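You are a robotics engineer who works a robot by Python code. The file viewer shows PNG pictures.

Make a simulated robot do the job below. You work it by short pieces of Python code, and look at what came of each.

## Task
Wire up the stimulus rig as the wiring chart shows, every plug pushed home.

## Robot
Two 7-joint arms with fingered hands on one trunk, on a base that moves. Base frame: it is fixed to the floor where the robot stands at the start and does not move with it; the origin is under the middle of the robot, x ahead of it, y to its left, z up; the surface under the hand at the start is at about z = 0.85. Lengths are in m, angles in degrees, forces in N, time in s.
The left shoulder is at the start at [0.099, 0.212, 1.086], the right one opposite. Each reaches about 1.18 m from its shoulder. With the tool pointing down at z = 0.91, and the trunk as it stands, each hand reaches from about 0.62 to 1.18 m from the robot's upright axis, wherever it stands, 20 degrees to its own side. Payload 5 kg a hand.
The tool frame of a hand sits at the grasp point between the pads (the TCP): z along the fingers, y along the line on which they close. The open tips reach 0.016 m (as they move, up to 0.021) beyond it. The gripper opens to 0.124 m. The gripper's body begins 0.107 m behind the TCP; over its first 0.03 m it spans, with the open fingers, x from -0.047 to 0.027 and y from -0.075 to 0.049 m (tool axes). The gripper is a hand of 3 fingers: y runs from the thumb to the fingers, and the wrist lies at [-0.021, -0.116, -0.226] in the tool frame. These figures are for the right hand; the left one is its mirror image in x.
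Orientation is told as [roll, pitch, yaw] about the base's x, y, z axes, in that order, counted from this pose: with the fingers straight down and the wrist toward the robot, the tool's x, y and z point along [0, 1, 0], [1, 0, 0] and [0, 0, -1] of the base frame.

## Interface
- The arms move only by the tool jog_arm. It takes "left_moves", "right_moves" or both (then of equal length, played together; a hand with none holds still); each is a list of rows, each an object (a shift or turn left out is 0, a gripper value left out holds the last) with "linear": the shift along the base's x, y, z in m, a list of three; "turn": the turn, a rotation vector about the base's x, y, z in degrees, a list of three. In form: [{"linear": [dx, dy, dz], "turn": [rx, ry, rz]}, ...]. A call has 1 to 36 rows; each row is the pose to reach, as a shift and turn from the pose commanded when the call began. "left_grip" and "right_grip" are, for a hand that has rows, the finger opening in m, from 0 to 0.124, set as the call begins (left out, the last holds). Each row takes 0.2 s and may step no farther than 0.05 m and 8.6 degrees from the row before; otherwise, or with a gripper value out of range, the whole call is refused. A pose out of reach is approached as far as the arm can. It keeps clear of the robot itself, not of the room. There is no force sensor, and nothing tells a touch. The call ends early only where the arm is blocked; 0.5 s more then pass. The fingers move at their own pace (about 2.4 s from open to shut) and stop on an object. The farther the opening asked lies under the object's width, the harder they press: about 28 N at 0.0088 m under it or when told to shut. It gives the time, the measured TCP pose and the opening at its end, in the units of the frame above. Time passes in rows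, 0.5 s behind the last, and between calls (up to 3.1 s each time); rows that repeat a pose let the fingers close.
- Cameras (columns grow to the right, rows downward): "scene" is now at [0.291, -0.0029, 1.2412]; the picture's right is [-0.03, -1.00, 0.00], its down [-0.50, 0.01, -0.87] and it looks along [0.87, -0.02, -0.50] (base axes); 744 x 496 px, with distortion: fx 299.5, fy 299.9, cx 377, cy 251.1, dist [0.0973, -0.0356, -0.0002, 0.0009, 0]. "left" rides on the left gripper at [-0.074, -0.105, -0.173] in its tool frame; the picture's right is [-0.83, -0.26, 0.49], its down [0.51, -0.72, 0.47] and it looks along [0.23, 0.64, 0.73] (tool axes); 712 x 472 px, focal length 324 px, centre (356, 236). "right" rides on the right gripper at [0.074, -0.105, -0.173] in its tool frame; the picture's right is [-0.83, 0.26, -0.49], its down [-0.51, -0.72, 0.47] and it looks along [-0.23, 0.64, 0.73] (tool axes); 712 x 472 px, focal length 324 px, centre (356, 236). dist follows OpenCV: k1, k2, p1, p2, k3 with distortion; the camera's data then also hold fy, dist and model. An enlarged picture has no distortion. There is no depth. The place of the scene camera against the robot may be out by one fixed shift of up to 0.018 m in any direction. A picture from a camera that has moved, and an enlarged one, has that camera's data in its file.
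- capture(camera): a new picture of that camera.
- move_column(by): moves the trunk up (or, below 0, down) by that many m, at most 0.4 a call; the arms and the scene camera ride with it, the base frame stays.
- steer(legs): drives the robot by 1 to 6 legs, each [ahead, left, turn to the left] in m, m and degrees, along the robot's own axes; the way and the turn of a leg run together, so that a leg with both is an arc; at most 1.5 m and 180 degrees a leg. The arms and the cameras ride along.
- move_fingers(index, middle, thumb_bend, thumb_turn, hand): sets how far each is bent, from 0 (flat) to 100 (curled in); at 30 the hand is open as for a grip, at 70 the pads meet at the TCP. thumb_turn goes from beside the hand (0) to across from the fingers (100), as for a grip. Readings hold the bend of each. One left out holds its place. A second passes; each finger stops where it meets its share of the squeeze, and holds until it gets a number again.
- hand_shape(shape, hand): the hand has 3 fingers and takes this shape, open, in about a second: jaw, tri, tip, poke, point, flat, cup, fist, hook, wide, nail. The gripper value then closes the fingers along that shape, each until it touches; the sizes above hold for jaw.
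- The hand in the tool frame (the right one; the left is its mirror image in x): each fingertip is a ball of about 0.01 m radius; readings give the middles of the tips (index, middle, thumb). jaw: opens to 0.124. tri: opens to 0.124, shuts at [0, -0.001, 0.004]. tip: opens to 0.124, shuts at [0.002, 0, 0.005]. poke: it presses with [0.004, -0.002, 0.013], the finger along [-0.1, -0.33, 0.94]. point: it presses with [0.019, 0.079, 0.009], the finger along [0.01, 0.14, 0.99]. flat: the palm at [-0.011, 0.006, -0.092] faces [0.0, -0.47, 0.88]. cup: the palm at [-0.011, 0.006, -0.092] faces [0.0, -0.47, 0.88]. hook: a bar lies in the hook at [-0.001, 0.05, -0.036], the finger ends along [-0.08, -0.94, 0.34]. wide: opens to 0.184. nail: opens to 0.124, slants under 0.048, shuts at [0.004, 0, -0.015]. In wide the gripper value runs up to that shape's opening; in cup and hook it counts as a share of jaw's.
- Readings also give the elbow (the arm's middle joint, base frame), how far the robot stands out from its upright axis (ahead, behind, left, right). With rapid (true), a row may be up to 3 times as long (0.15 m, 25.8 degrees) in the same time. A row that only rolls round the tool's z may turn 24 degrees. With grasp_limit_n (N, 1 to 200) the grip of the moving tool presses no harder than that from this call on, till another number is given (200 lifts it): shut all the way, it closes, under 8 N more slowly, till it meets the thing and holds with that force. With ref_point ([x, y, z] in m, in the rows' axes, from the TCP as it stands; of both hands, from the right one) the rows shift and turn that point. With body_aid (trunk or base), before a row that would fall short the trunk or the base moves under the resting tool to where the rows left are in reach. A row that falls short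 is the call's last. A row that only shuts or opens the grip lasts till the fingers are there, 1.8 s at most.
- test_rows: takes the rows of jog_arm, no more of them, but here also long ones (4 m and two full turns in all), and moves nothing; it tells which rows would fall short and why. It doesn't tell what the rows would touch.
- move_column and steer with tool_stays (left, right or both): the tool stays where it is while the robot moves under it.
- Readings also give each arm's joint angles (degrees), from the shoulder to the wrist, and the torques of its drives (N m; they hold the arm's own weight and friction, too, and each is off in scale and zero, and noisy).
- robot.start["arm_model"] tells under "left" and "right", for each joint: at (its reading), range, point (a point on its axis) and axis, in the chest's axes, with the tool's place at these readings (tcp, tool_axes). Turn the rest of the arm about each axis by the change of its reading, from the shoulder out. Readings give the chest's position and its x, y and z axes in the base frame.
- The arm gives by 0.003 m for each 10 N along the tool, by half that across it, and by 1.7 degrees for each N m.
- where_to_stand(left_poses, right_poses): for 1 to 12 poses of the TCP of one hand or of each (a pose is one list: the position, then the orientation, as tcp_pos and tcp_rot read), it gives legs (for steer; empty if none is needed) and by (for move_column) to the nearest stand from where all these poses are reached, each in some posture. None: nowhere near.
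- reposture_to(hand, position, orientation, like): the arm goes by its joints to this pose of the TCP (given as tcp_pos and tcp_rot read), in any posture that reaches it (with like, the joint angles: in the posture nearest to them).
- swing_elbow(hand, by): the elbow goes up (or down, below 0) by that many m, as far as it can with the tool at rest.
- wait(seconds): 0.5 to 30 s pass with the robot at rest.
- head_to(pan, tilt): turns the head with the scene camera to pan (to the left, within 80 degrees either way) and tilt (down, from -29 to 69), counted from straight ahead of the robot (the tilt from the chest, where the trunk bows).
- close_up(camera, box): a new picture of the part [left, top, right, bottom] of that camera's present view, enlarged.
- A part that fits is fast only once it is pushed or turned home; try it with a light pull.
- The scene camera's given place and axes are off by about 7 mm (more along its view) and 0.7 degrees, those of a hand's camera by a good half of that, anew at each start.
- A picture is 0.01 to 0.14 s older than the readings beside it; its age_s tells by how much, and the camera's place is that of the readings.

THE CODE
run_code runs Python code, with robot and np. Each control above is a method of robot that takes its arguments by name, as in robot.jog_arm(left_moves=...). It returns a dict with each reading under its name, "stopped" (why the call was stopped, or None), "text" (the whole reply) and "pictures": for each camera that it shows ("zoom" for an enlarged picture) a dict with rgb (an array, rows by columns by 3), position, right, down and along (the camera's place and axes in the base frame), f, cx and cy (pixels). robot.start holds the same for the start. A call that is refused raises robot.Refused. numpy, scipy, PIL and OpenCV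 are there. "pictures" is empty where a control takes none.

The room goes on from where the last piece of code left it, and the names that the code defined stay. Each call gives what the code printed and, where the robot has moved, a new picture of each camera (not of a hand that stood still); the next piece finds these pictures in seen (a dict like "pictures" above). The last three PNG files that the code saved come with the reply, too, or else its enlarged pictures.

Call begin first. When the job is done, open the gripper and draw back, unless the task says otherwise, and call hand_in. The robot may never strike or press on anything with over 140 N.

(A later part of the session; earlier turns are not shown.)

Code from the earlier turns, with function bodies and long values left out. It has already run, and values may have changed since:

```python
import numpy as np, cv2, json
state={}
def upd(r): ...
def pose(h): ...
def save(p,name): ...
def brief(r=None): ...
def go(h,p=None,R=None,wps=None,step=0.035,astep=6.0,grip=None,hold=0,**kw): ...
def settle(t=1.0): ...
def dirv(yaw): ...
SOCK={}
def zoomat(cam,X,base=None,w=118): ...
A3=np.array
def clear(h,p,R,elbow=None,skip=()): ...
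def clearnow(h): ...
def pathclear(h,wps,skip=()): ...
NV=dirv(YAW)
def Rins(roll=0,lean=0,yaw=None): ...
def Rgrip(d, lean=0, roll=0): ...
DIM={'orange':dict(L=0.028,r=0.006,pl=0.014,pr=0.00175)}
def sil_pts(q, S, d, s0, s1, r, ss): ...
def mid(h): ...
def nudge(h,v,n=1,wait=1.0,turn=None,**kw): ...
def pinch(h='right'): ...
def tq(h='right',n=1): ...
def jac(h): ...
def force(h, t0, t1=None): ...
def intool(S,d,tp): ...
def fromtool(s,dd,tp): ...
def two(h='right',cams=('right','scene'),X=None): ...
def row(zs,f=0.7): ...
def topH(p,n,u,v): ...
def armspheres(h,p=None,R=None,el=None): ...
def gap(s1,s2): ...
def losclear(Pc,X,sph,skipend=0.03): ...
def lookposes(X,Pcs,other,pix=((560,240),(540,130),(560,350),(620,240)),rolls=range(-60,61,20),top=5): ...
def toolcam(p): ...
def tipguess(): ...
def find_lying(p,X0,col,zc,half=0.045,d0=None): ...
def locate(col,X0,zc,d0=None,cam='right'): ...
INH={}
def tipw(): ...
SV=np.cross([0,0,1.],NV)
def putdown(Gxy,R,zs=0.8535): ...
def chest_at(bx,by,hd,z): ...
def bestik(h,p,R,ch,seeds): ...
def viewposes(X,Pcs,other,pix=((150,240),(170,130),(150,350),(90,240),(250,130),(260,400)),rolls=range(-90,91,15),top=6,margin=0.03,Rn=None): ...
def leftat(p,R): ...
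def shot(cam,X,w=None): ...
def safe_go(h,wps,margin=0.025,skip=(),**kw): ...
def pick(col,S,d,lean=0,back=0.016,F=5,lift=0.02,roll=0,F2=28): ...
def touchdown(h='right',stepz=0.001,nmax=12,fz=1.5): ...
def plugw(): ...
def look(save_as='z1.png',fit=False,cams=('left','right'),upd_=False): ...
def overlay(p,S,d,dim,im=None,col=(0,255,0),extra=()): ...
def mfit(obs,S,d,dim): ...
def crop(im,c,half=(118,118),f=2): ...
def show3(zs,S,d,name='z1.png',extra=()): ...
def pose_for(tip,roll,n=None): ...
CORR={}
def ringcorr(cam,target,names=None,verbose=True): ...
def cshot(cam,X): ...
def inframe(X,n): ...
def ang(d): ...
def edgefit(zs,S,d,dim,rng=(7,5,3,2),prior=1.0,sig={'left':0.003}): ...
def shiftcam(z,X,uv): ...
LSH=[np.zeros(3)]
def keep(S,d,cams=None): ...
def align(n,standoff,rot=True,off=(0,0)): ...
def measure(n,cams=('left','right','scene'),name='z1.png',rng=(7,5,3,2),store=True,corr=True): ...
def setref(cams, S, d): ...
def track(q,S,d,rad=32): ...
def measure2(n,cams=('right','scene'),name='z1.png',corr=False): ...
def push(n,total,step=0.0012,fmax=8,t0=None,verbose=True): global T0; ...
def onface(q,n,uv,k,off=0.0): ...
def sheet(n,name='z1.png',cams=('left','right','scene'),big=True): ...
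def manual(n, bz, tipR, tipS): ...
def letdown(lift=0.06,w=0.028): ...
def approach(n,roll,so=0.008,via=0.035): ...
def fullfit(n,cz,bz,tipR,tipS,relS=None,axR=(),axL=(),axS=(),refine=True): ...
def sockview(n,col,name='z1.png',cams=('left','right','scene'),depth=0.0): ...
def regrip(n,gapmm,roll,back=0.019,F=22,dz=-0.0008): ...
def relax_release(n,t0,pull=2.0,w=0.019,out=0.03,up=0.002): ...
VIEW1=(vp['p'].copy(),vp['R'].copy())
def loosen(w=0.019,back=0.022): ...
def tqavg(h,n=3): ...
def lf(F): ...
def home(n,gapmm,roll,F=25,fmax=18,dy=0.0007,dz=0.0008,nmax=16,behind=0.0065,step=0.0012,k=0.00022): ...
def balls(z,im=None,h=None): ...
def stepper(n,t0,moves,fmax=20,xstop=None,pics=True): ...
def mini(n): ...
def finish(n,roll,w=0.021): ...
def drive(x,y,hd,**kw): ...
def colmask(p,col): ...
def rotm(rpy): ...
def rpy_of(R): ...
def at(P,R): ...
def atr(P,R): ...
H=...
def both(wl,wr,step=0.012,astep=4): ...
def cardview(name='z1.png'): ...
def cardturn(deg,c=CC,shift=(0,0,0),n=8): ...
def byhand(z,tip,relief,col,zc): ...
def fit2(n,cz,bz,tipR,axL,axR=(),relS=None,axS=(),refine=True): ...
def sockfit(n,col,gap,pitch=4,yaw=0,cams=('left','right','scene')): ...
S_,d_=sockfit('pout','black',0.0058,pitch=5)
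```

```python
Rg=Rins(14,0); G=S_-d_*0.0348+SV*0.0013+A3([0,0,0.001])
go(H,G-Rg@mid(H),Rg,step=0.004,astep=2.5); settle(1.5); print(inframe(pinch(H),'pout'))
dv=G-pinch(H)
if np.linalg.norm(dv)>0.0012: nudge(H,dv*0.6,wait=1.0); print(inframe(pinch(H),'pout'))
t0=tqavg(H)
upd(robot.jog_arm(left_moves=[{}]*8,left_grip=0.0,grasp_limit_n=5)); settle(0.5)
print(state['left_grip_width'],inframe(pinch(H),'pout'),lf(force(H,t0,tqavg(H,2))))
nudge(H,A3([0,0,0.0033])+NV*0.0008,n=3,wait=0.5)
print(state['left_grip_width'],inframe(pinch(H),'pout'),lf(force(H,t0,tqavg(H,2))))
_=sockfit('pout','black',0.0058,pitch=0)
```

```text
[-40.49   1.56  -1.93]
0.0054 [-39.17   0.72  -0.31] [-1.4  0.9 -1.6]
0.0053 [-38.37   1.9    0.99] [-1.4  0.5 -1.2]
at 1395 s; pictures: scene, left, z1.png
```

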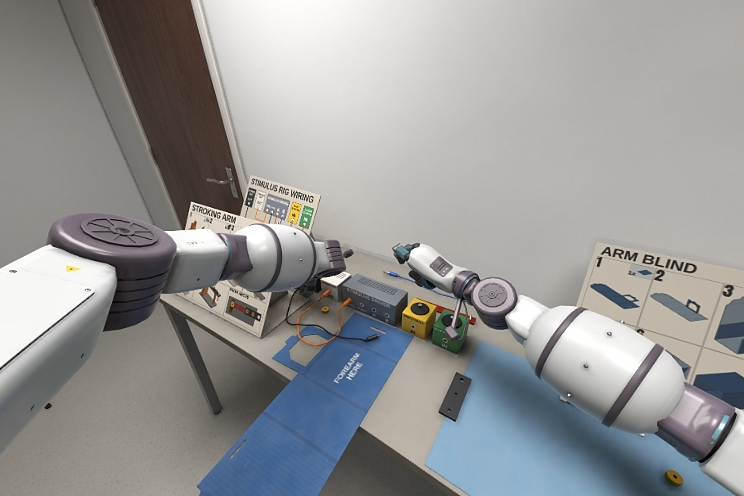

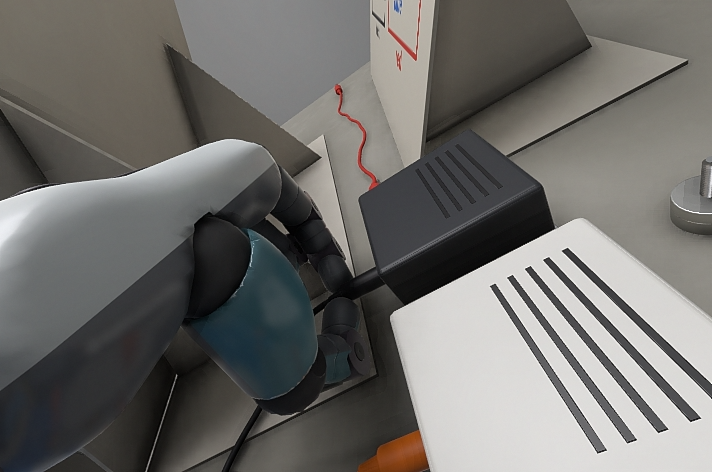

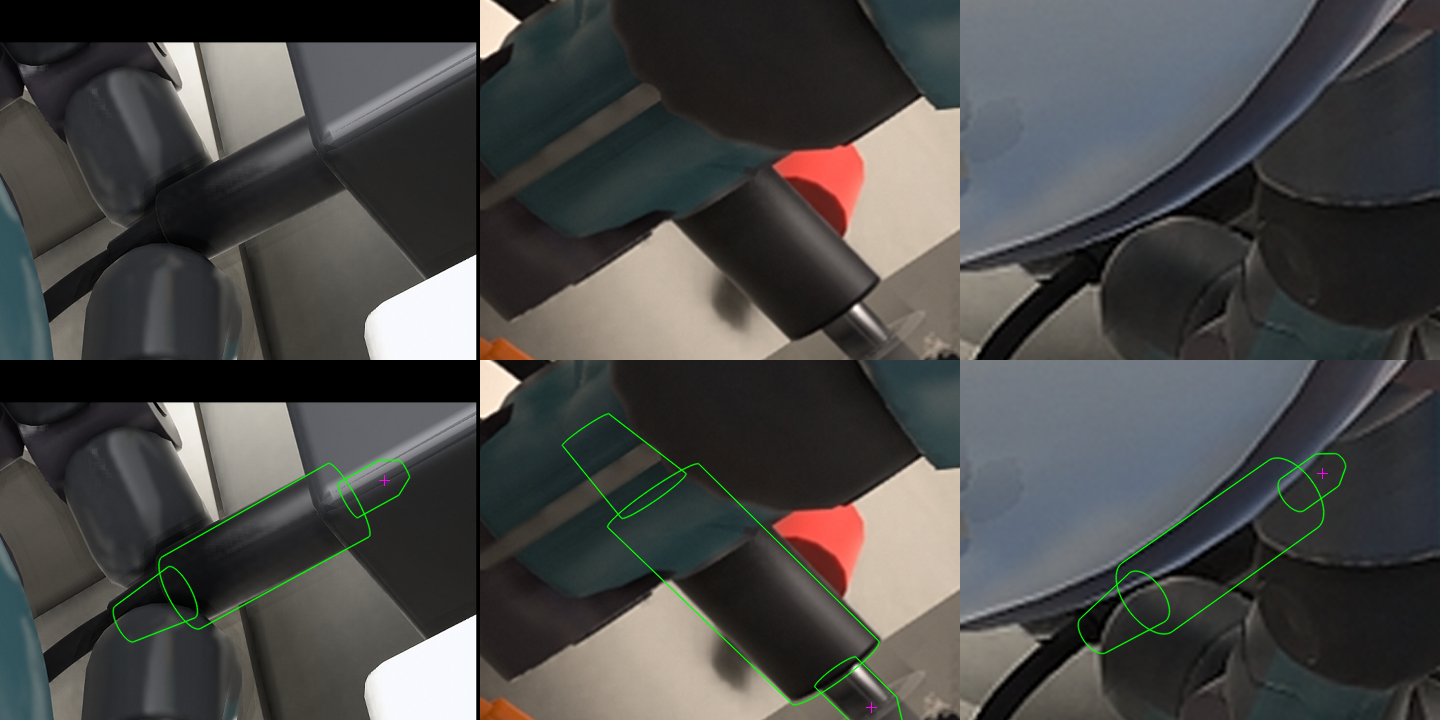

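```python
upd(robot.jog_arm(left_moves=[{}]*4,left_grip=0.0,grasp_limit_n=12))
stepper('pout',t0,[(1.2,0,0)]*9,fmax=15,xstop=-30.5); print(clearnow('left'))
```

```text
0 (1.2, 0, 0) [-38.1    1.61   3.68] [-3.8  0.6 -0.7] 0.0037
1 (1.2, 0, 0) [-37.26   2.32   3.73] [-4.7  1.1 -1.7] 0.0036
2 (1.2, 0, 0) [-38.28   1.66   2.94] [-5.3  2.  -2.3] 0.0036
3 (1.2, 0, 0) [-36.61   1.01   2.34] [-6.2  2.3 -2.2] 0.0038
4 (1.2, 0, 0) [-35.91   2.68   2.12] [-7.1  2.3 -3.1] 0.0038
5 (1.2, 0, 0) [-36.62   0.6    1.12] [-7.3  3.  -4.1] 0.0038
6 (1.2, 0, 0) [-33.43   2.65   1.13] [-6.7  2.4 -3.1] 0.0034
7 (1.2, 0, 0) [-31.86   1.79   0.73] [-6.8  1.4 -2.2] 0.0034
8 (1.2, 0, 0) [-31.99   3.28   0.63] [-9.5  2.  -3. ] 0.0034
{'strokestrut': (0.011, 5), 'table': (0.015, 2), 'boxes': (0.016, 3)}
at 1410 s; pictures: scene, left, z0.png
```

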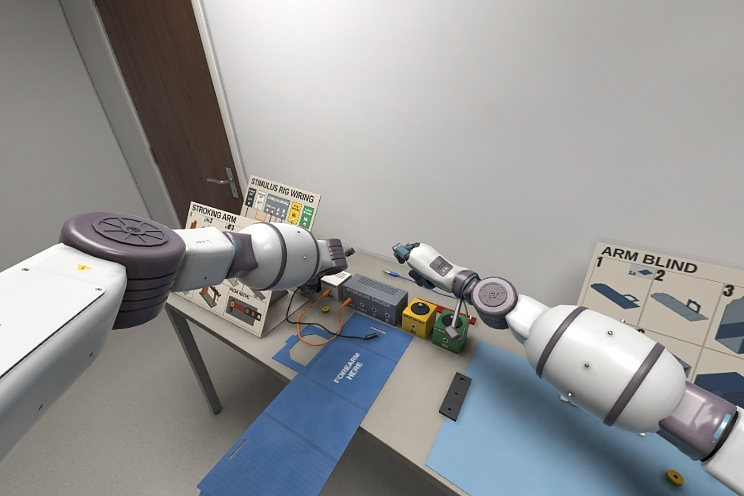

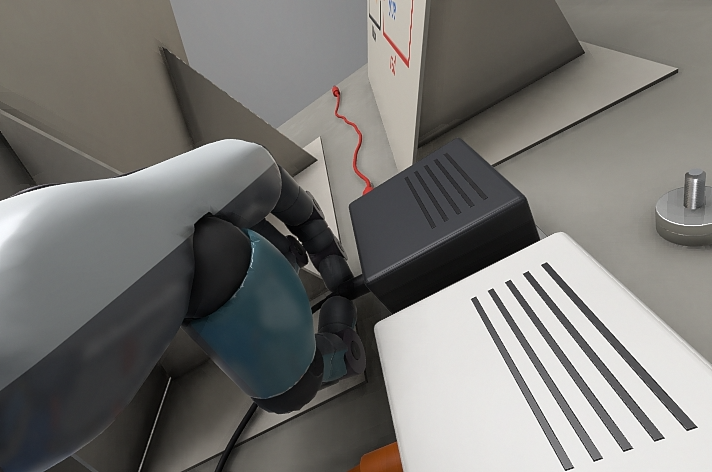

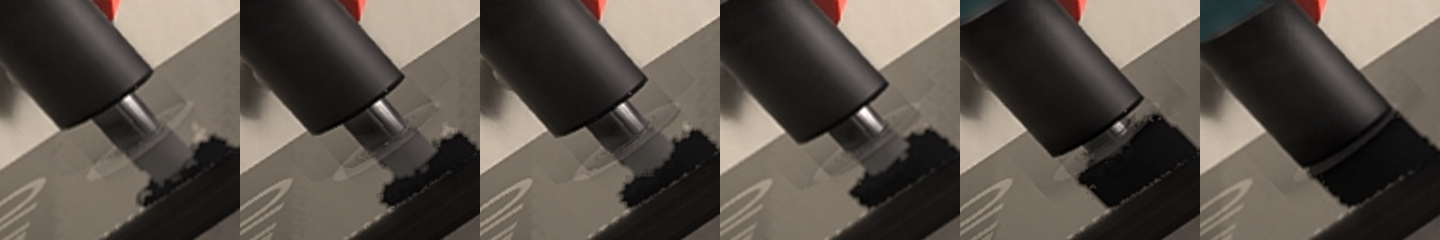

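```python
stepper('pout',t0,[(1.0,0,0.2),(0.8,0,0.2),(0.8,0,0)],fmax=14,xstop=-28.5)
```

```text
0 (1.0, 0, 0.2) [-31.99   3.28   0.63] [-9.1  1.6 -3.3] 0.0034
1 (0.8, 0, 0.2) [-31.95   2.46   2.87] [-9.7  1.2 -5. ] 0.0036
2 (0.8, 0, 0) [-29.44   0.27   0.85] [-9.7  1.5 -4.8] 0.0036
at 1414 s; pictures: scene, z0.png
```

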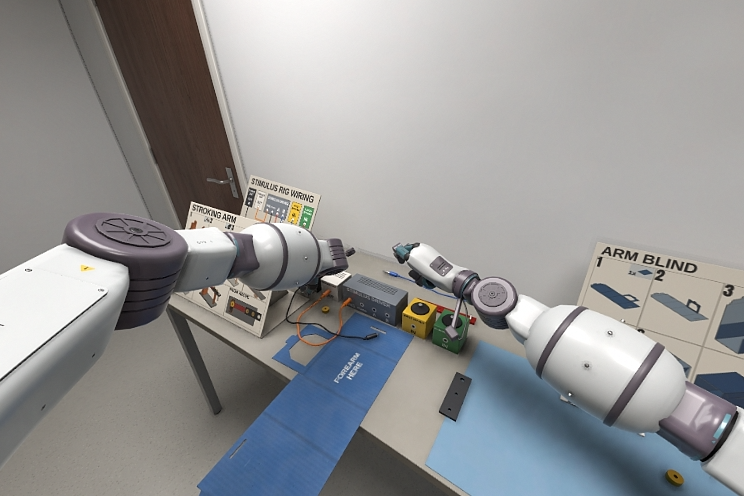

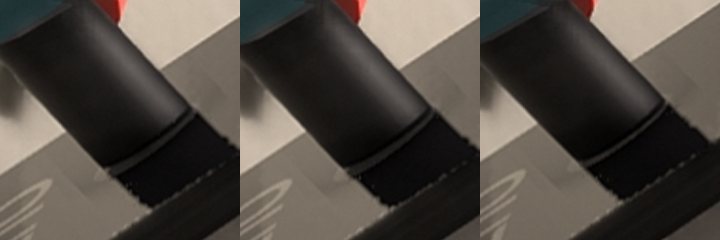

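```python
def finish(n,roll,w=0.019,out=(0.012,0.045)):
    dim=DIM[INH['col']]
    nudge(H,-NV*0.005,n=3,wait=0.5); upd(robot.jog_arm(**{H+'_moves':[{}]*5,H+'_grip':w})); settle(0.5)
    Rg=Rins(roll,0); G=SOCK[n]-NV*(dim['L']-0.007)+SV*0.0012+A3([0,0,0.001])
    go(H,G-Rg@mid(H),Rg,step=0.005,astep=3); settle(1.0); t0=tqavg(H,2)
    upd(robot.jog_arm(**{H+'_moves':[{}]*8,H+'_grip':0.0},grasp_limit_n=5)); settle(0.5)
    nudge(H,-NV*0.003,n=3,wait=0); print('light pull',lf(force(H,t0,tqavg(H,2))))
    upd(robot.jog_arm(**{H+'_moves':[{}]*5,H+'_grip':w})); settle(0.5)
    nudge(H,-NV*out[0]+A3([0,0,0.006]),n=3,wait=0); nudge(H,A3([0,0,out[1]-0.006]),n=3,wait=1.5)
finish('pout',14); print(clearnow('left')); ringcorr('right','pout',verbose=False); _=sockview('pout','black',depth=0.0)
```

```text
light pull [2.  1.1 0.6]
{'boxes': (0.021, 0), 'strokestrut': (0.023, 5), 'stroke': (0.03, 10)}
at 1431 s; pictures: scene, left, z1.png
```

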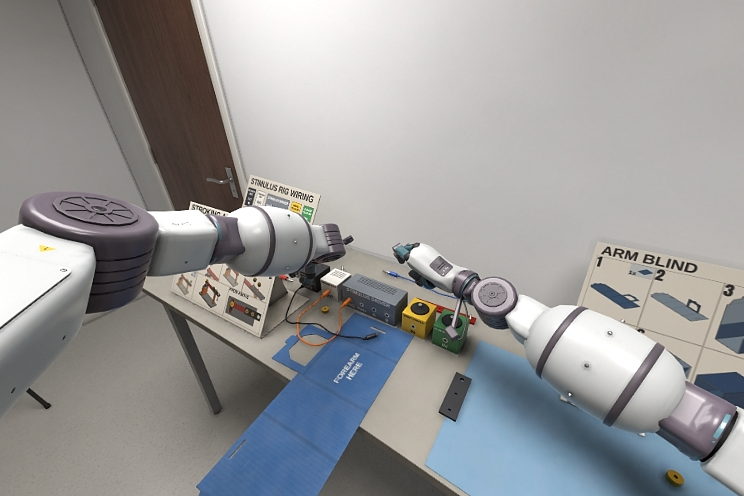

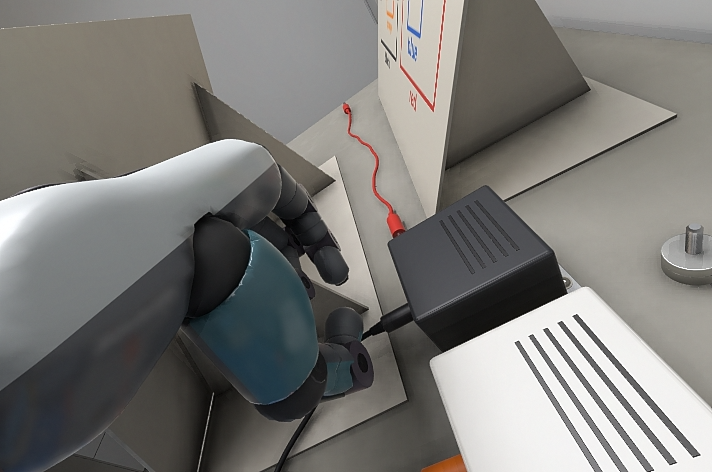

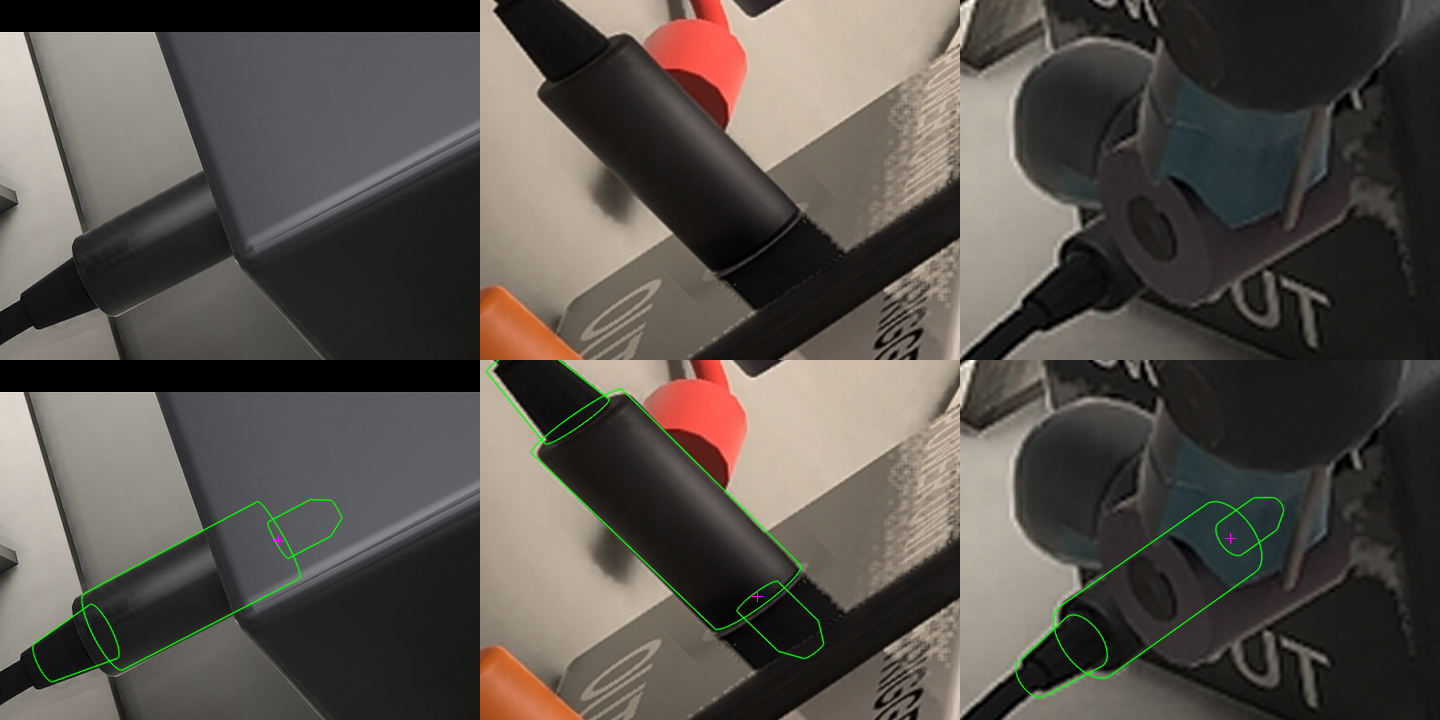

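```python
VP=(VIEW1[0]+A3([0.01,-0.16,0.0]),VIEW1[1])
safe_go('right',[VP],step=0.025)
d0=dirv(-50); Rg=Rgrip(d0); Xp=A3([0.722,-0.437,0.857])
safe_go('left',[at([0.785,-0.20,0.93],Rins(12,0)),at([0.75,-0.31,0.935],Rins(5,0,-20)),at(Xp-d0*0.02+A3([0,0,0.07]),Rg)],step=0.015,skip=('table',),margin=0.018); settle(1.5); brief(); print(gap(armspheres('left'),armspheres('right')))
z=zoomat('left',Xp); save(z,'z0.png'); cardview()
```

```text
left [0.7056, -0.4191, 0.9124] [-0.1, 0.2, 40.1] w 0.0187 nail q [116.2, 39.8, -117.3, 101.2, 49.4, -68.0, 101.6] elb [0.2949, -0.2189, 1.3201]
right [0.8352, -0.7335, 1.0354] [-36.8, -49.3, 93.9] w 0.0248 nail q [55.0, 45.8, -37.2, 96.4, 128.5, -20.5, -94.4] elb [0.4061, -1.2578, 1.0295]
t 1440.6 base [-0.0008, -0.8094, 15.1] chest [0.0344, -0.7991, 1.309] trunk [-0.49, 0.073] out [0.857, 0.26, 0.587, 0.636]
0.18349924550975047
at 1441 s; pictures: scene, right, left, z0.png, z1.png
```

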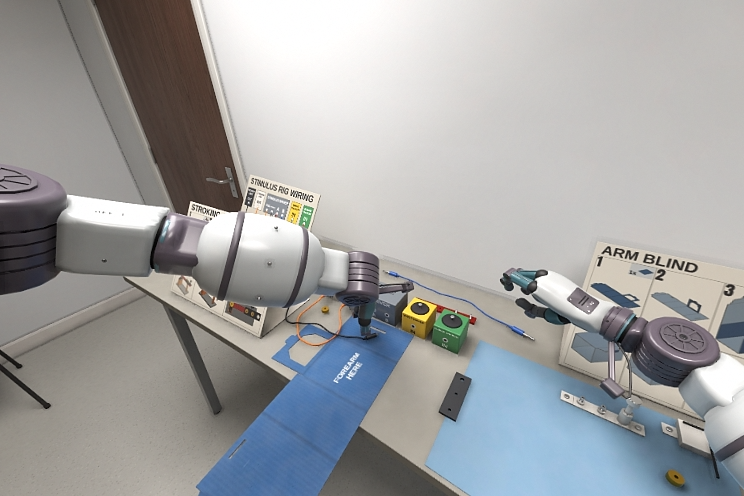

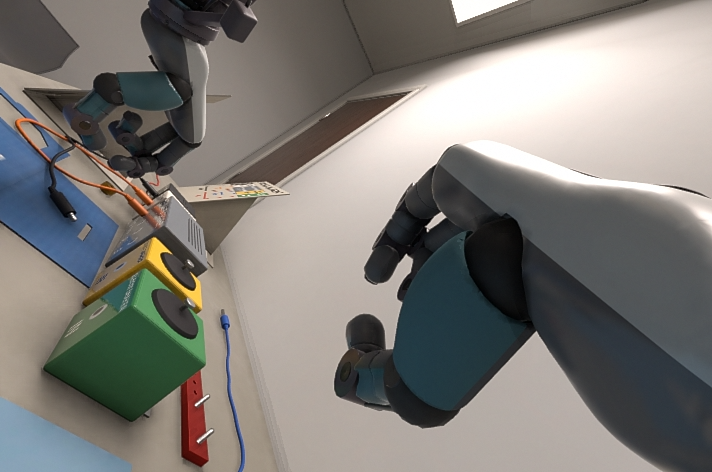

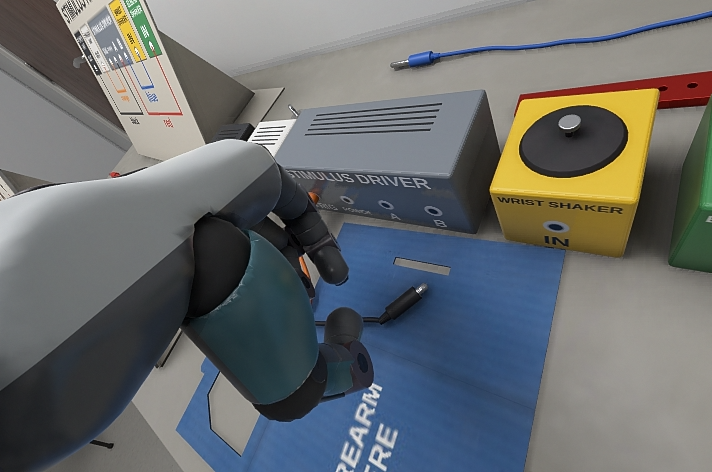

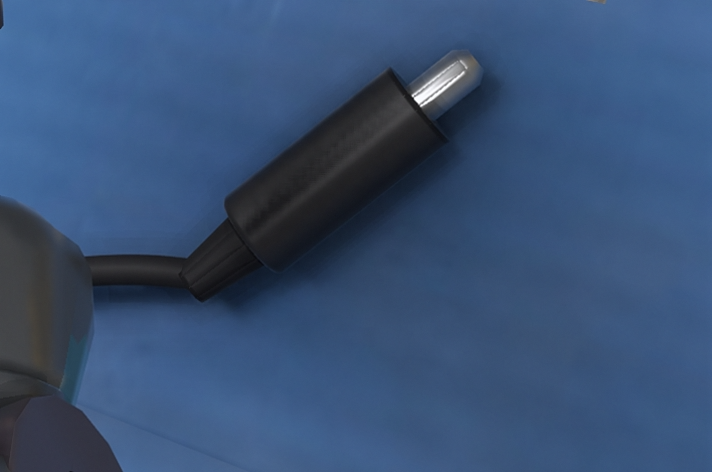

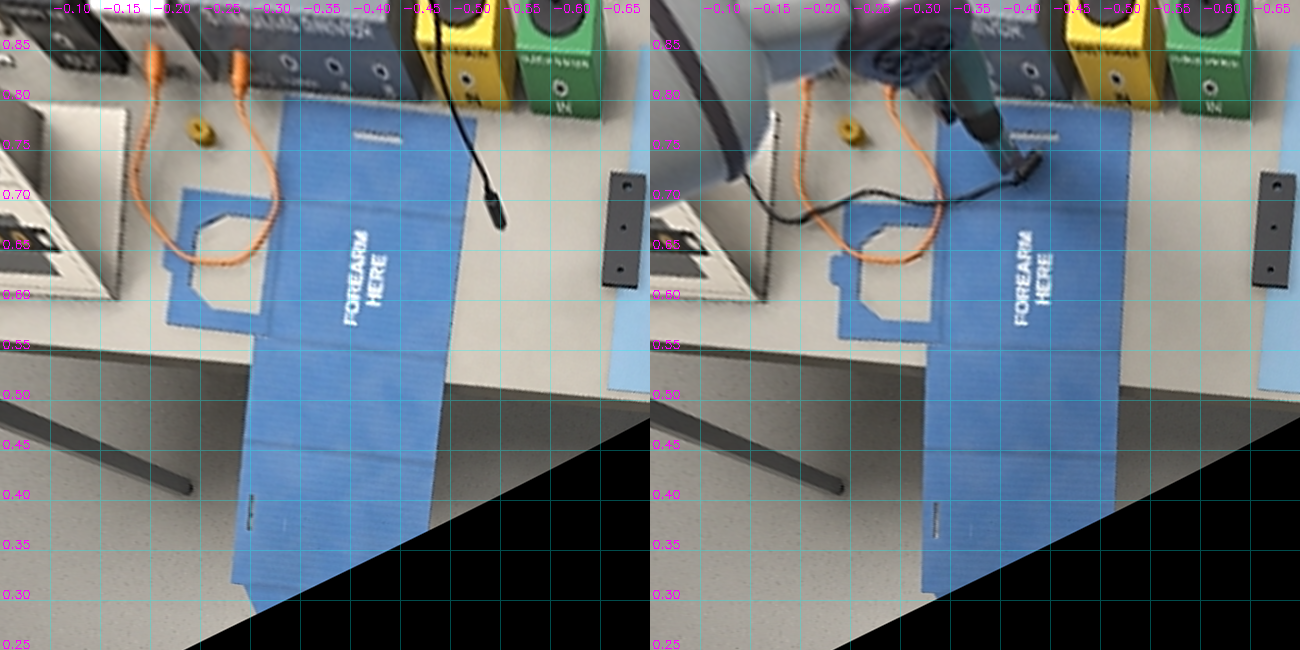

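```python
zc=0.8573
S_,d_,ov=byhand(z,(471,60),(191,283),'black',zc); save(ov,'z0.png')
print(clear('left',*at(S_-d_*0.017+A3([0,0,0.005]),Rgrip(d_)),skip=('table',)))
pick('black',S_,d_,back=0.017,F=5,F2=None,lift=0.021,roll=0)
INH['s']=INH['s']+A3([-0.001,0,0.001])
assert state['left_grip_width']>0.005
p1,R1=pose_for(SOCK['POWER']-NV*0.035+A3([0,0,0.004])-SV*0.012,19); p2,R2=pose_for(SOCK['POWER']-NV*0.009,19)
wl=[(p1,R1),(p2,R2)]; wr=[(VIEW1[0]+A3([0.005,-0.11,0]),VIEW1[1])]
print(pathclear('left',wl,skip=('table',)),pathclear('right',wr))
both(wl,wr,step=0.008,astep=3); settle(2); brief(); print(clearnow('left'))
ringcorr('right','POWER',verbose=False); ringcorr('scene','POWER',verbose=False); print(CORR)
cz,bz=sheet('POWER')
```

```text
len 0.0461 want 0.047 [ 0.7408 -0.4404  0.8573] yaw -38.2
{'boxes': (0.025, 4), 'stroke': (0.217, 9), 'strokestrut': (0.289, 4)}
touch at [ 0.7288 -0.4308  0.8635] [-0.4  0.8  3.6]
width 0.0062 in hand [-0.0186 -0.0021 -0.01  ] [-1.     -0.0019 -0.0017]
(0.017, 'boxes', 4, [0.771, -0.348, 0.872]) (0.073, 'clutter', 14, [0.834, -0.721, 1.036])
gap 0.089 17
left [0.7712, -0.345, 0.8741] [0.1, -18.9, 85.1] w 0.0041 nail q [107.6, 21.3, -118.0, 72.5, 50.2, -95.6, 130.4] elb [0.3955, -0.3328, 1.2603]
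right [0.8312, -0.6811, 1.0347] [-36.7, -49.4, 93.7] w 0.0248 nail q [59.6, 43.8, -44.4, 96.5, 126.5, -15.1, -92.0] elb [0.4262, -1.2351, 1.0361]
t 1461.0 base [-0.0008, -0.8094, 15.1] chest [0.0342, -0.8002, 1.3089] trunk [-0.49, 0.073] out [0.9, 0.26, 0.452, 0.622]
{'boxes': (0.018, 3), 'table': (0.019, 2), 'stroke': (0.17, 4)}
{'right': array([-0.0005,  0.0001, -0.0001]), 'scene': array([-0.0001,  0.0002, -0.    ]), 'left': array([-0.0013, -0.0002,  0.    ])}
at 1461 s; pictures: scene, right, left, z0.png, z1.png
```

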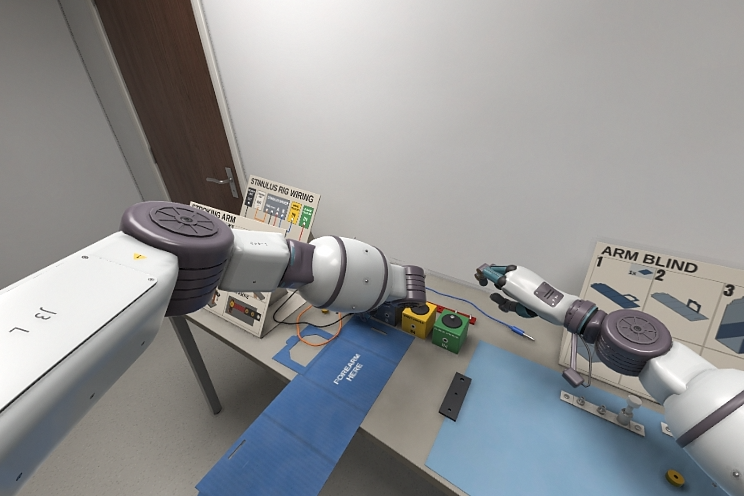

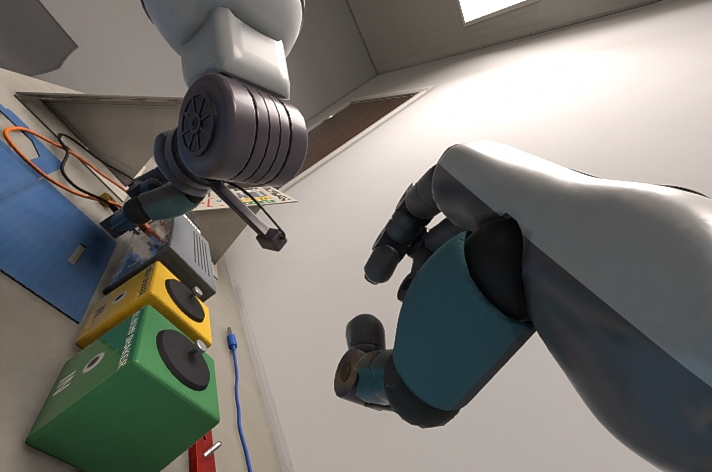

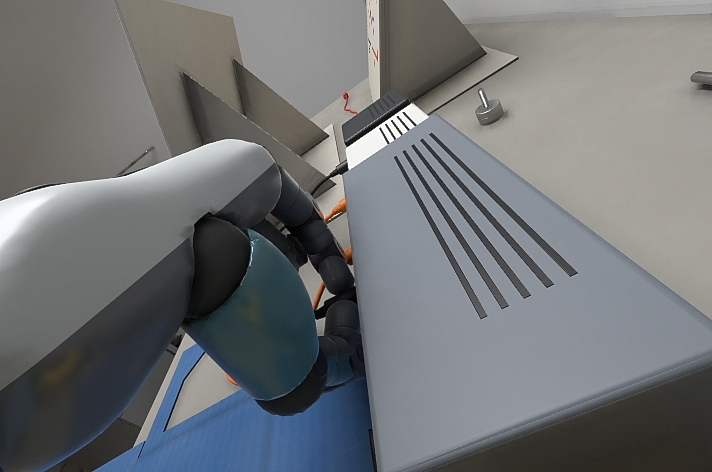

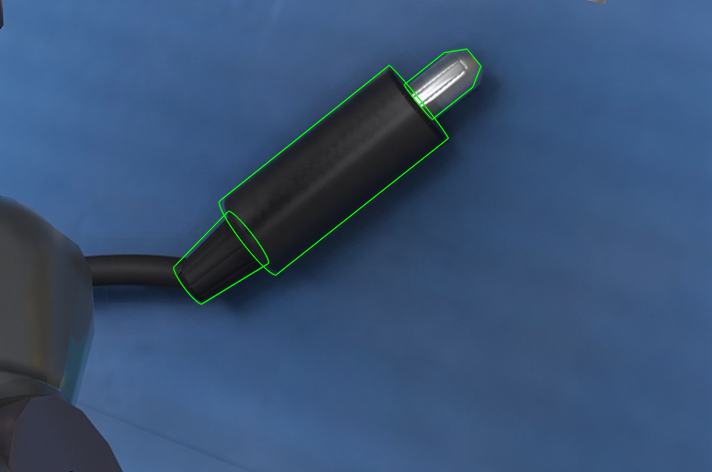

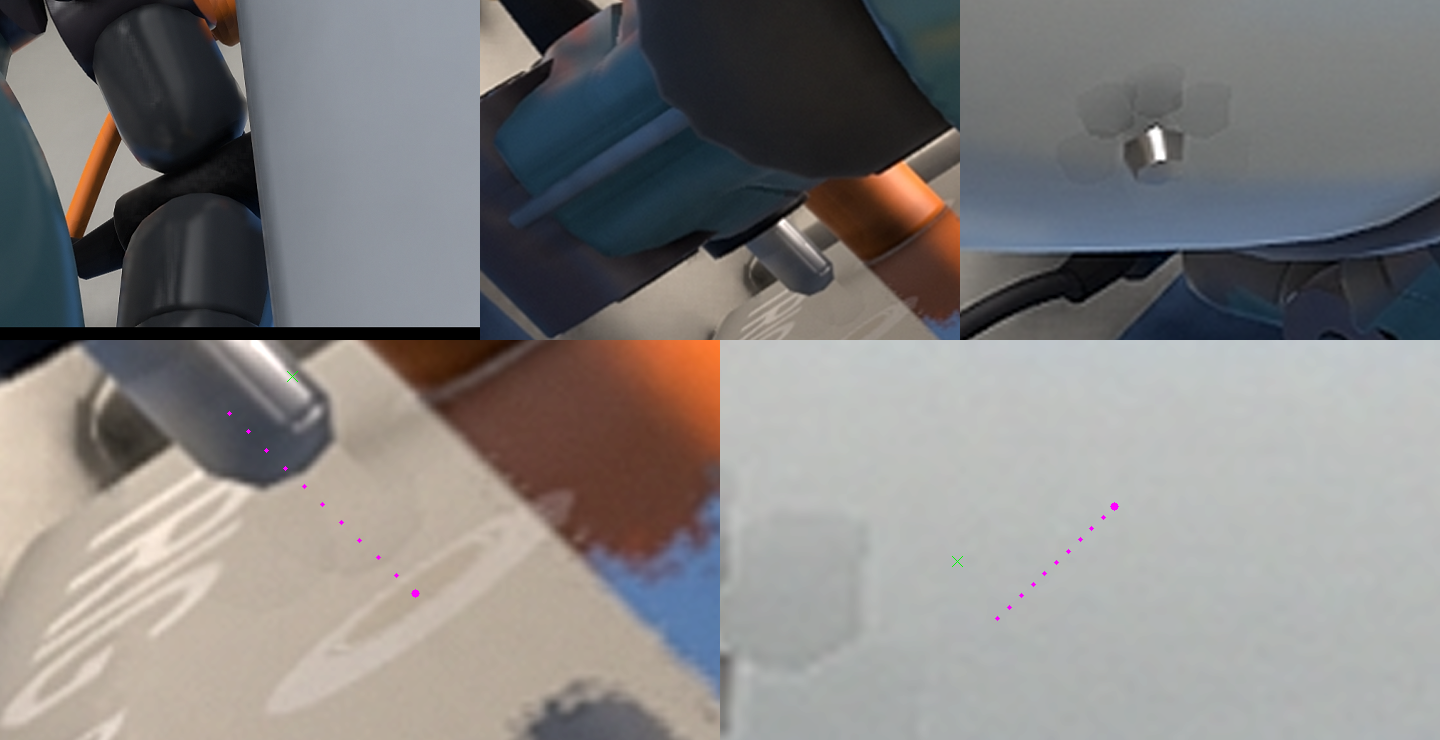

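```python
upd(robot.swing_elbow(hand='left',by=0.08)); settle(1.0); brief()
ringcorr('right','POWER',verbose=True); ringcorr('scene','POWER',verbose=True)
cz,bz=sheet('POWER')
```

```text
left [0.7725, -0.3462, 0.8734] [0.2, -18.9, 84.8] w 0.0047 nail q [118.6, 12.5, -141.4, 72.5, 69.5, -82.6, 137.6] elb [0.426, -0.3857, 1.3374]
right [0.8312, -0.6811, 1.0348] [-36.7, -49.4, 93.8] w 0.0248 nail q [59.5, 43.7, -44.4, 96.4, 126.5, -15.1, -92.1] elb [0.4262, -1.2351, 1.0361]
t 1463.3 base [-0.0008, -0.8094, 15.1] chest [0.0336, -0.7992, 1.31] trunk [-0.49, 0.073] out [0.9, 0.26, 0.386, 0.622]
right corr mm [-0.5   0.1  -0.16] {'B': [0.5, -0.1, 0.2]}
scene corr mm [-0.11  0.16 -0.02] {'POWER': [0.1, -0.1, 0.0], 'B': [0.1, -0.2, 0.0]}
at 1463 s; pictures: scene, z1.png
```

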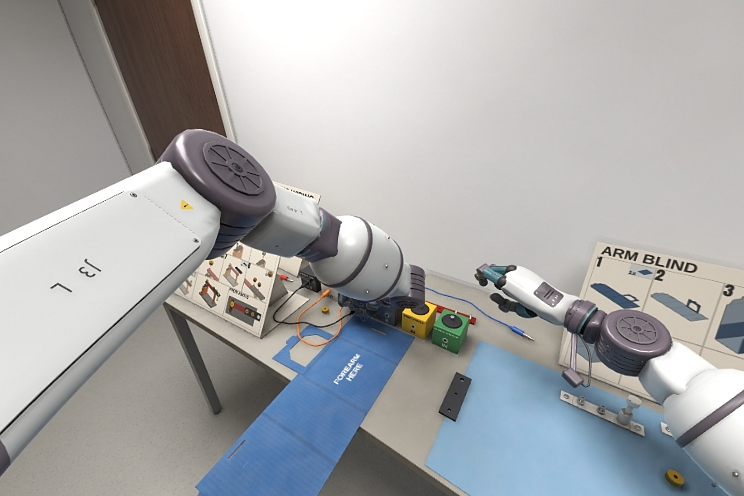

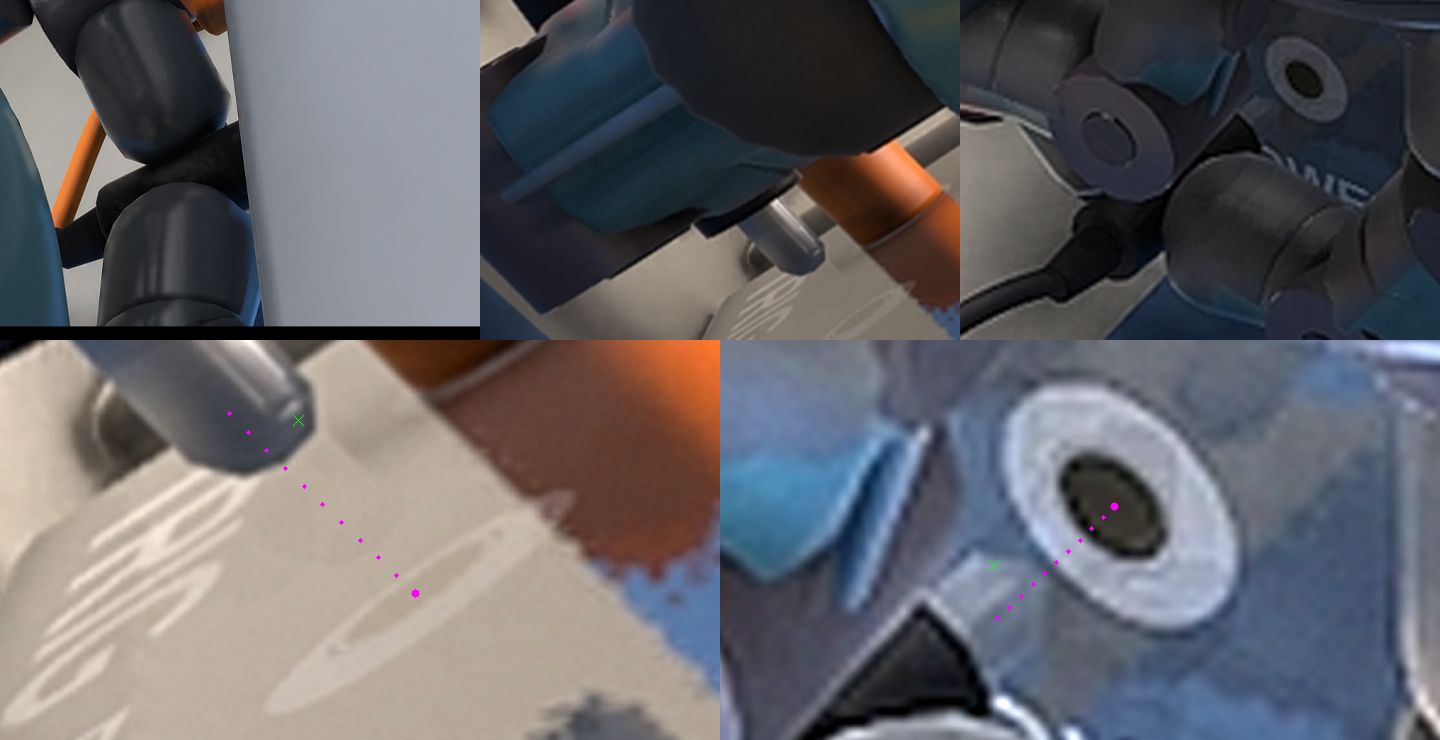

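```python
fullfit('POWER',cz,bz,(285,450),(1020,585),relS=(1056,284),axR=[(755,212)],axL=[])
```

```text
res [-0.2   0.25  0.   -0.04  0.34  0.06 -0.21]
manual [-7.44  0.45  0.12] [-3.5 -0.9]
refined [-7.08  0.11  0.19] [-3.8 -1.2]
at 1463 s; pictures: z0.png
```

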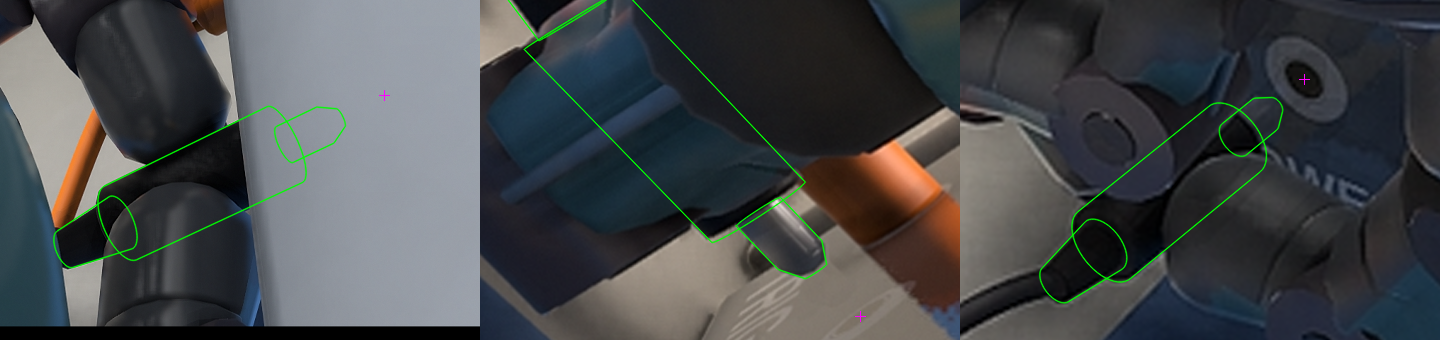

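```python
align('POWER',0.0025); print(clearnow('left'),state['left_grip_width'],state['left_joint angles'])
cz,bz=sheet('POWER'); print(inframe(tipw(),'POWER'),ang(plugw()[1]))
```

```text
{'boxes': (0.012, 6), 'table': (0.018, 2), 'stroke': (0.172, 4)} 0.0047 [115.5, 13.6, -135.6, 69.7, 67.0, -87.5, 138.1]
[-3.12  0.79  0.91] [0.2 0.1]
at 1466 s; pictures: scene, left, z1.png
```

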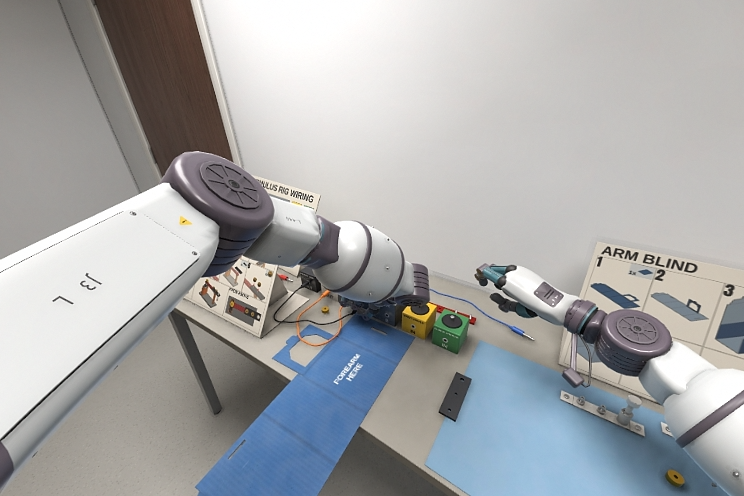

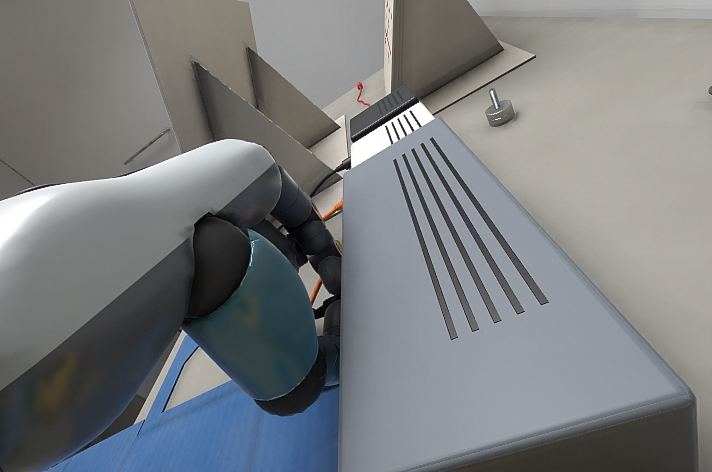

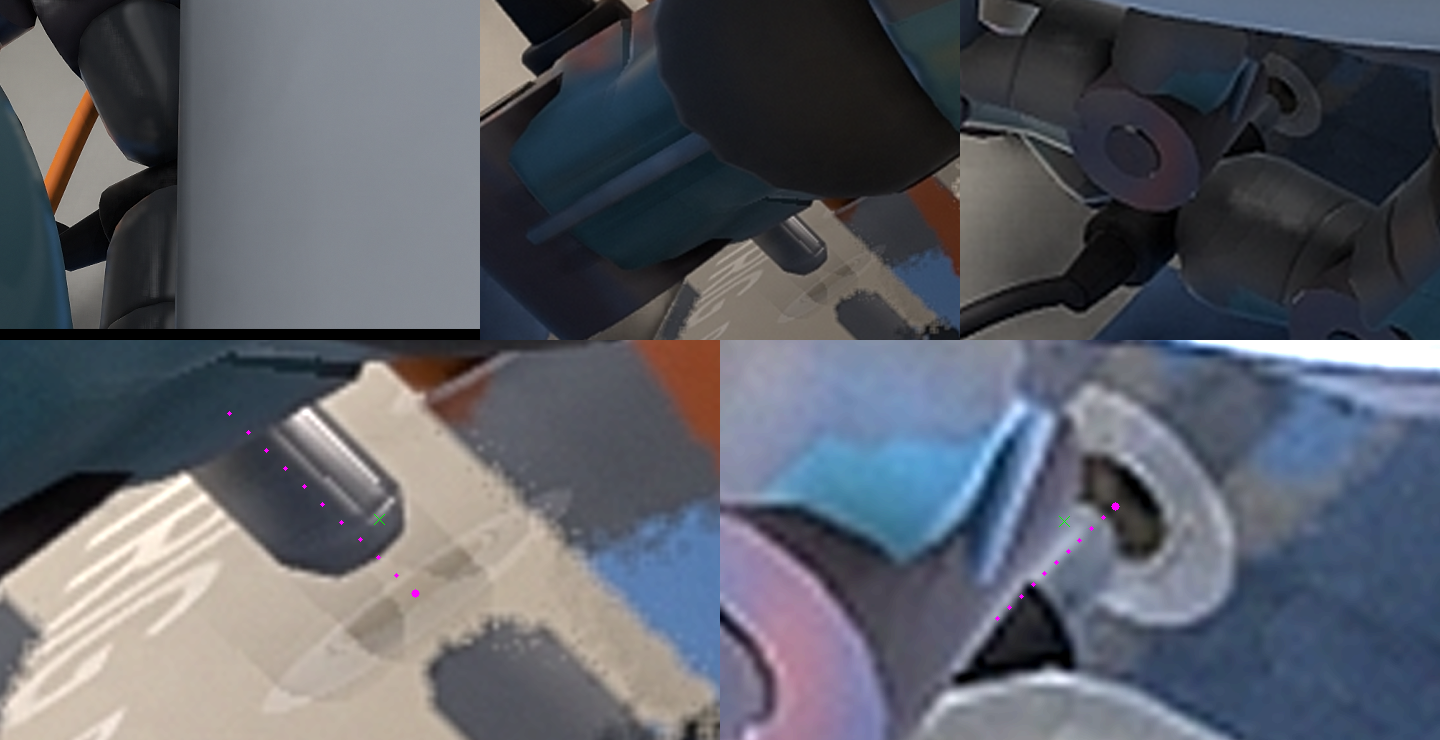

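```python
manual('POWER',bz,(368,552),(1090,527))
push('POWER',0.0084,step=0.0012,fmax=3.3)
cz,bz=sheet('POWER'); print(state['left_grip_width'])
```

```text
tip [-2.27 -0.05  0.04] miss [0.2 0.2] s [-0.0214 -0.0044 -0.0079]
0 tip [-0.51 -1.69 -0.96] F [-0.6  0.5 -0.4]
1 tip [ 1.3  -1.72 -0.96] F [ 0.5  2.4 -1.9]
2 tip [ 0.88 -1.46 -1.56] F [-0.2  2.1 -1.4]
3 tip [ 2.32 -0.94 -0.31] F [-1.4  2.5 -1. ]
4 tip [ 2.79 -0.65 -0.35] F [-1.9  3.5 -2.6]
5 tip [ 3.43 -0.06 -2.47] F [-2.9  2.6 -1.7]
6 tip [ 4.99 -2.82 -2.46] F [-4.4  1.7 -1.3]
0.0042
at 1474 s; pictures: scene, left, z1.png
```

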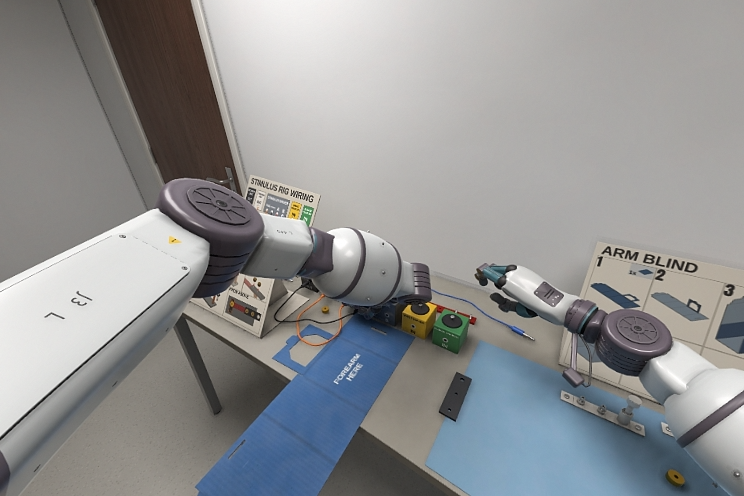

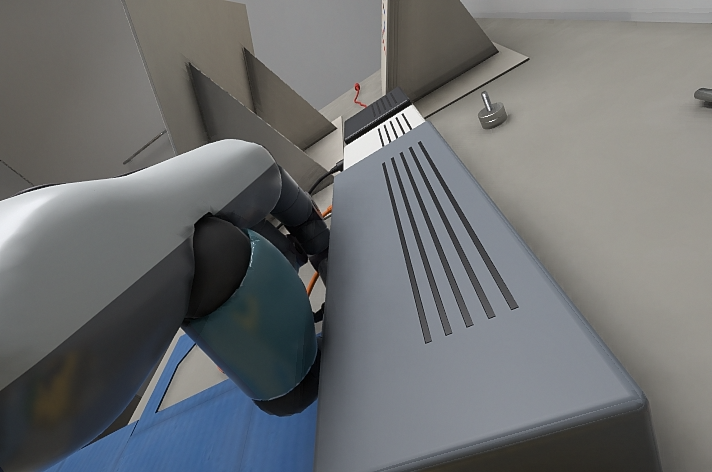

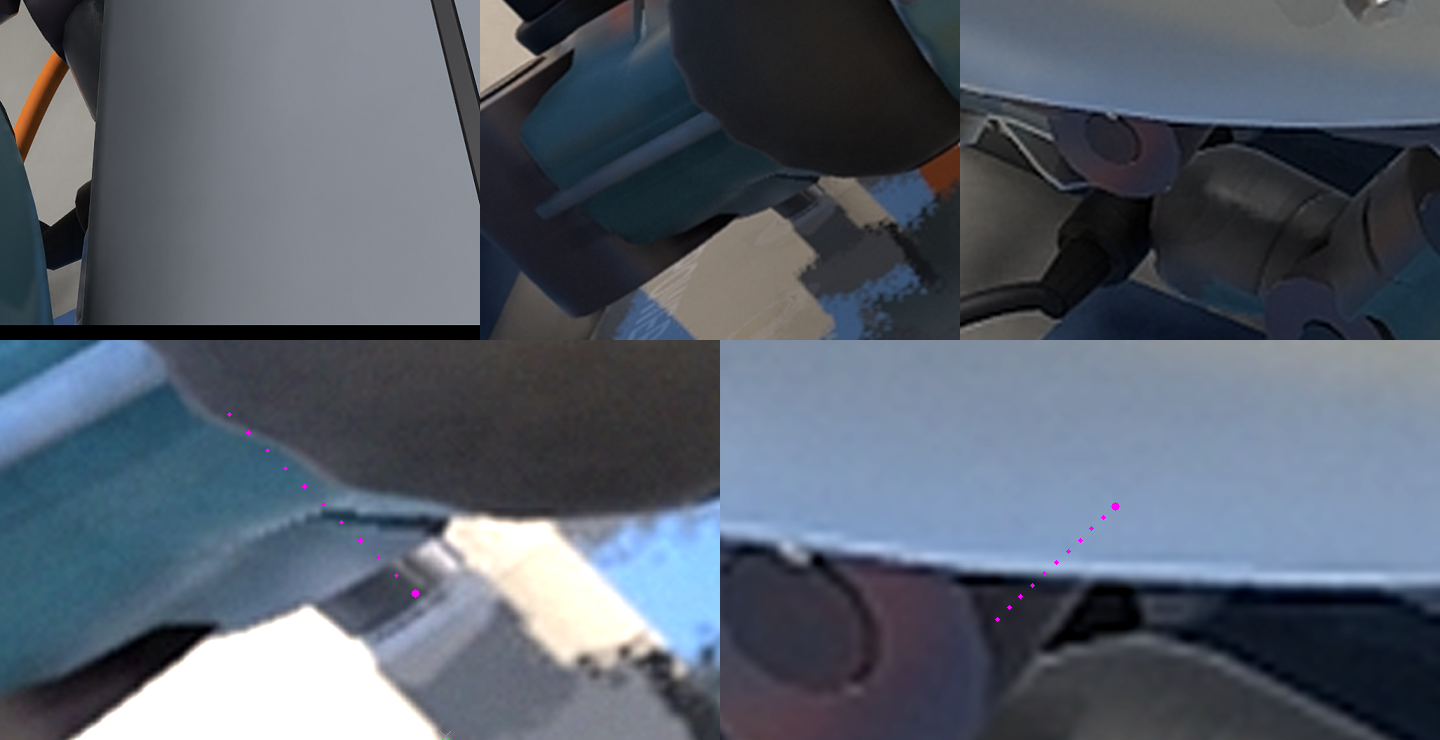

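```python
nudge(H,SV*0.0012+A3([0,0,0.0018]),n=2,wait=0.5); print(inframe(tipw(),'POWER'),lf(force(H,T0)))
nudge(H,NV*0.0012,wait=0.5); print(inframe(tipw(),'POWER'),lf(force(H,T0)),clearnow('left'))
cz,bz=sheet('POWER'); print(state['left_grip_width'])
```

```text
[ 5.22 -1.73 -0.11] [-3.   2.6 -2. ]
[ 6.77 -1.27  0.44] [-3.8  1.6 -1.9] {'boxes': (0.003, 6), 'table': (0.019, 2), 'stroke': (0.179, 4)}
0.005
at 1476 s; pictures: scene, z1.png
```

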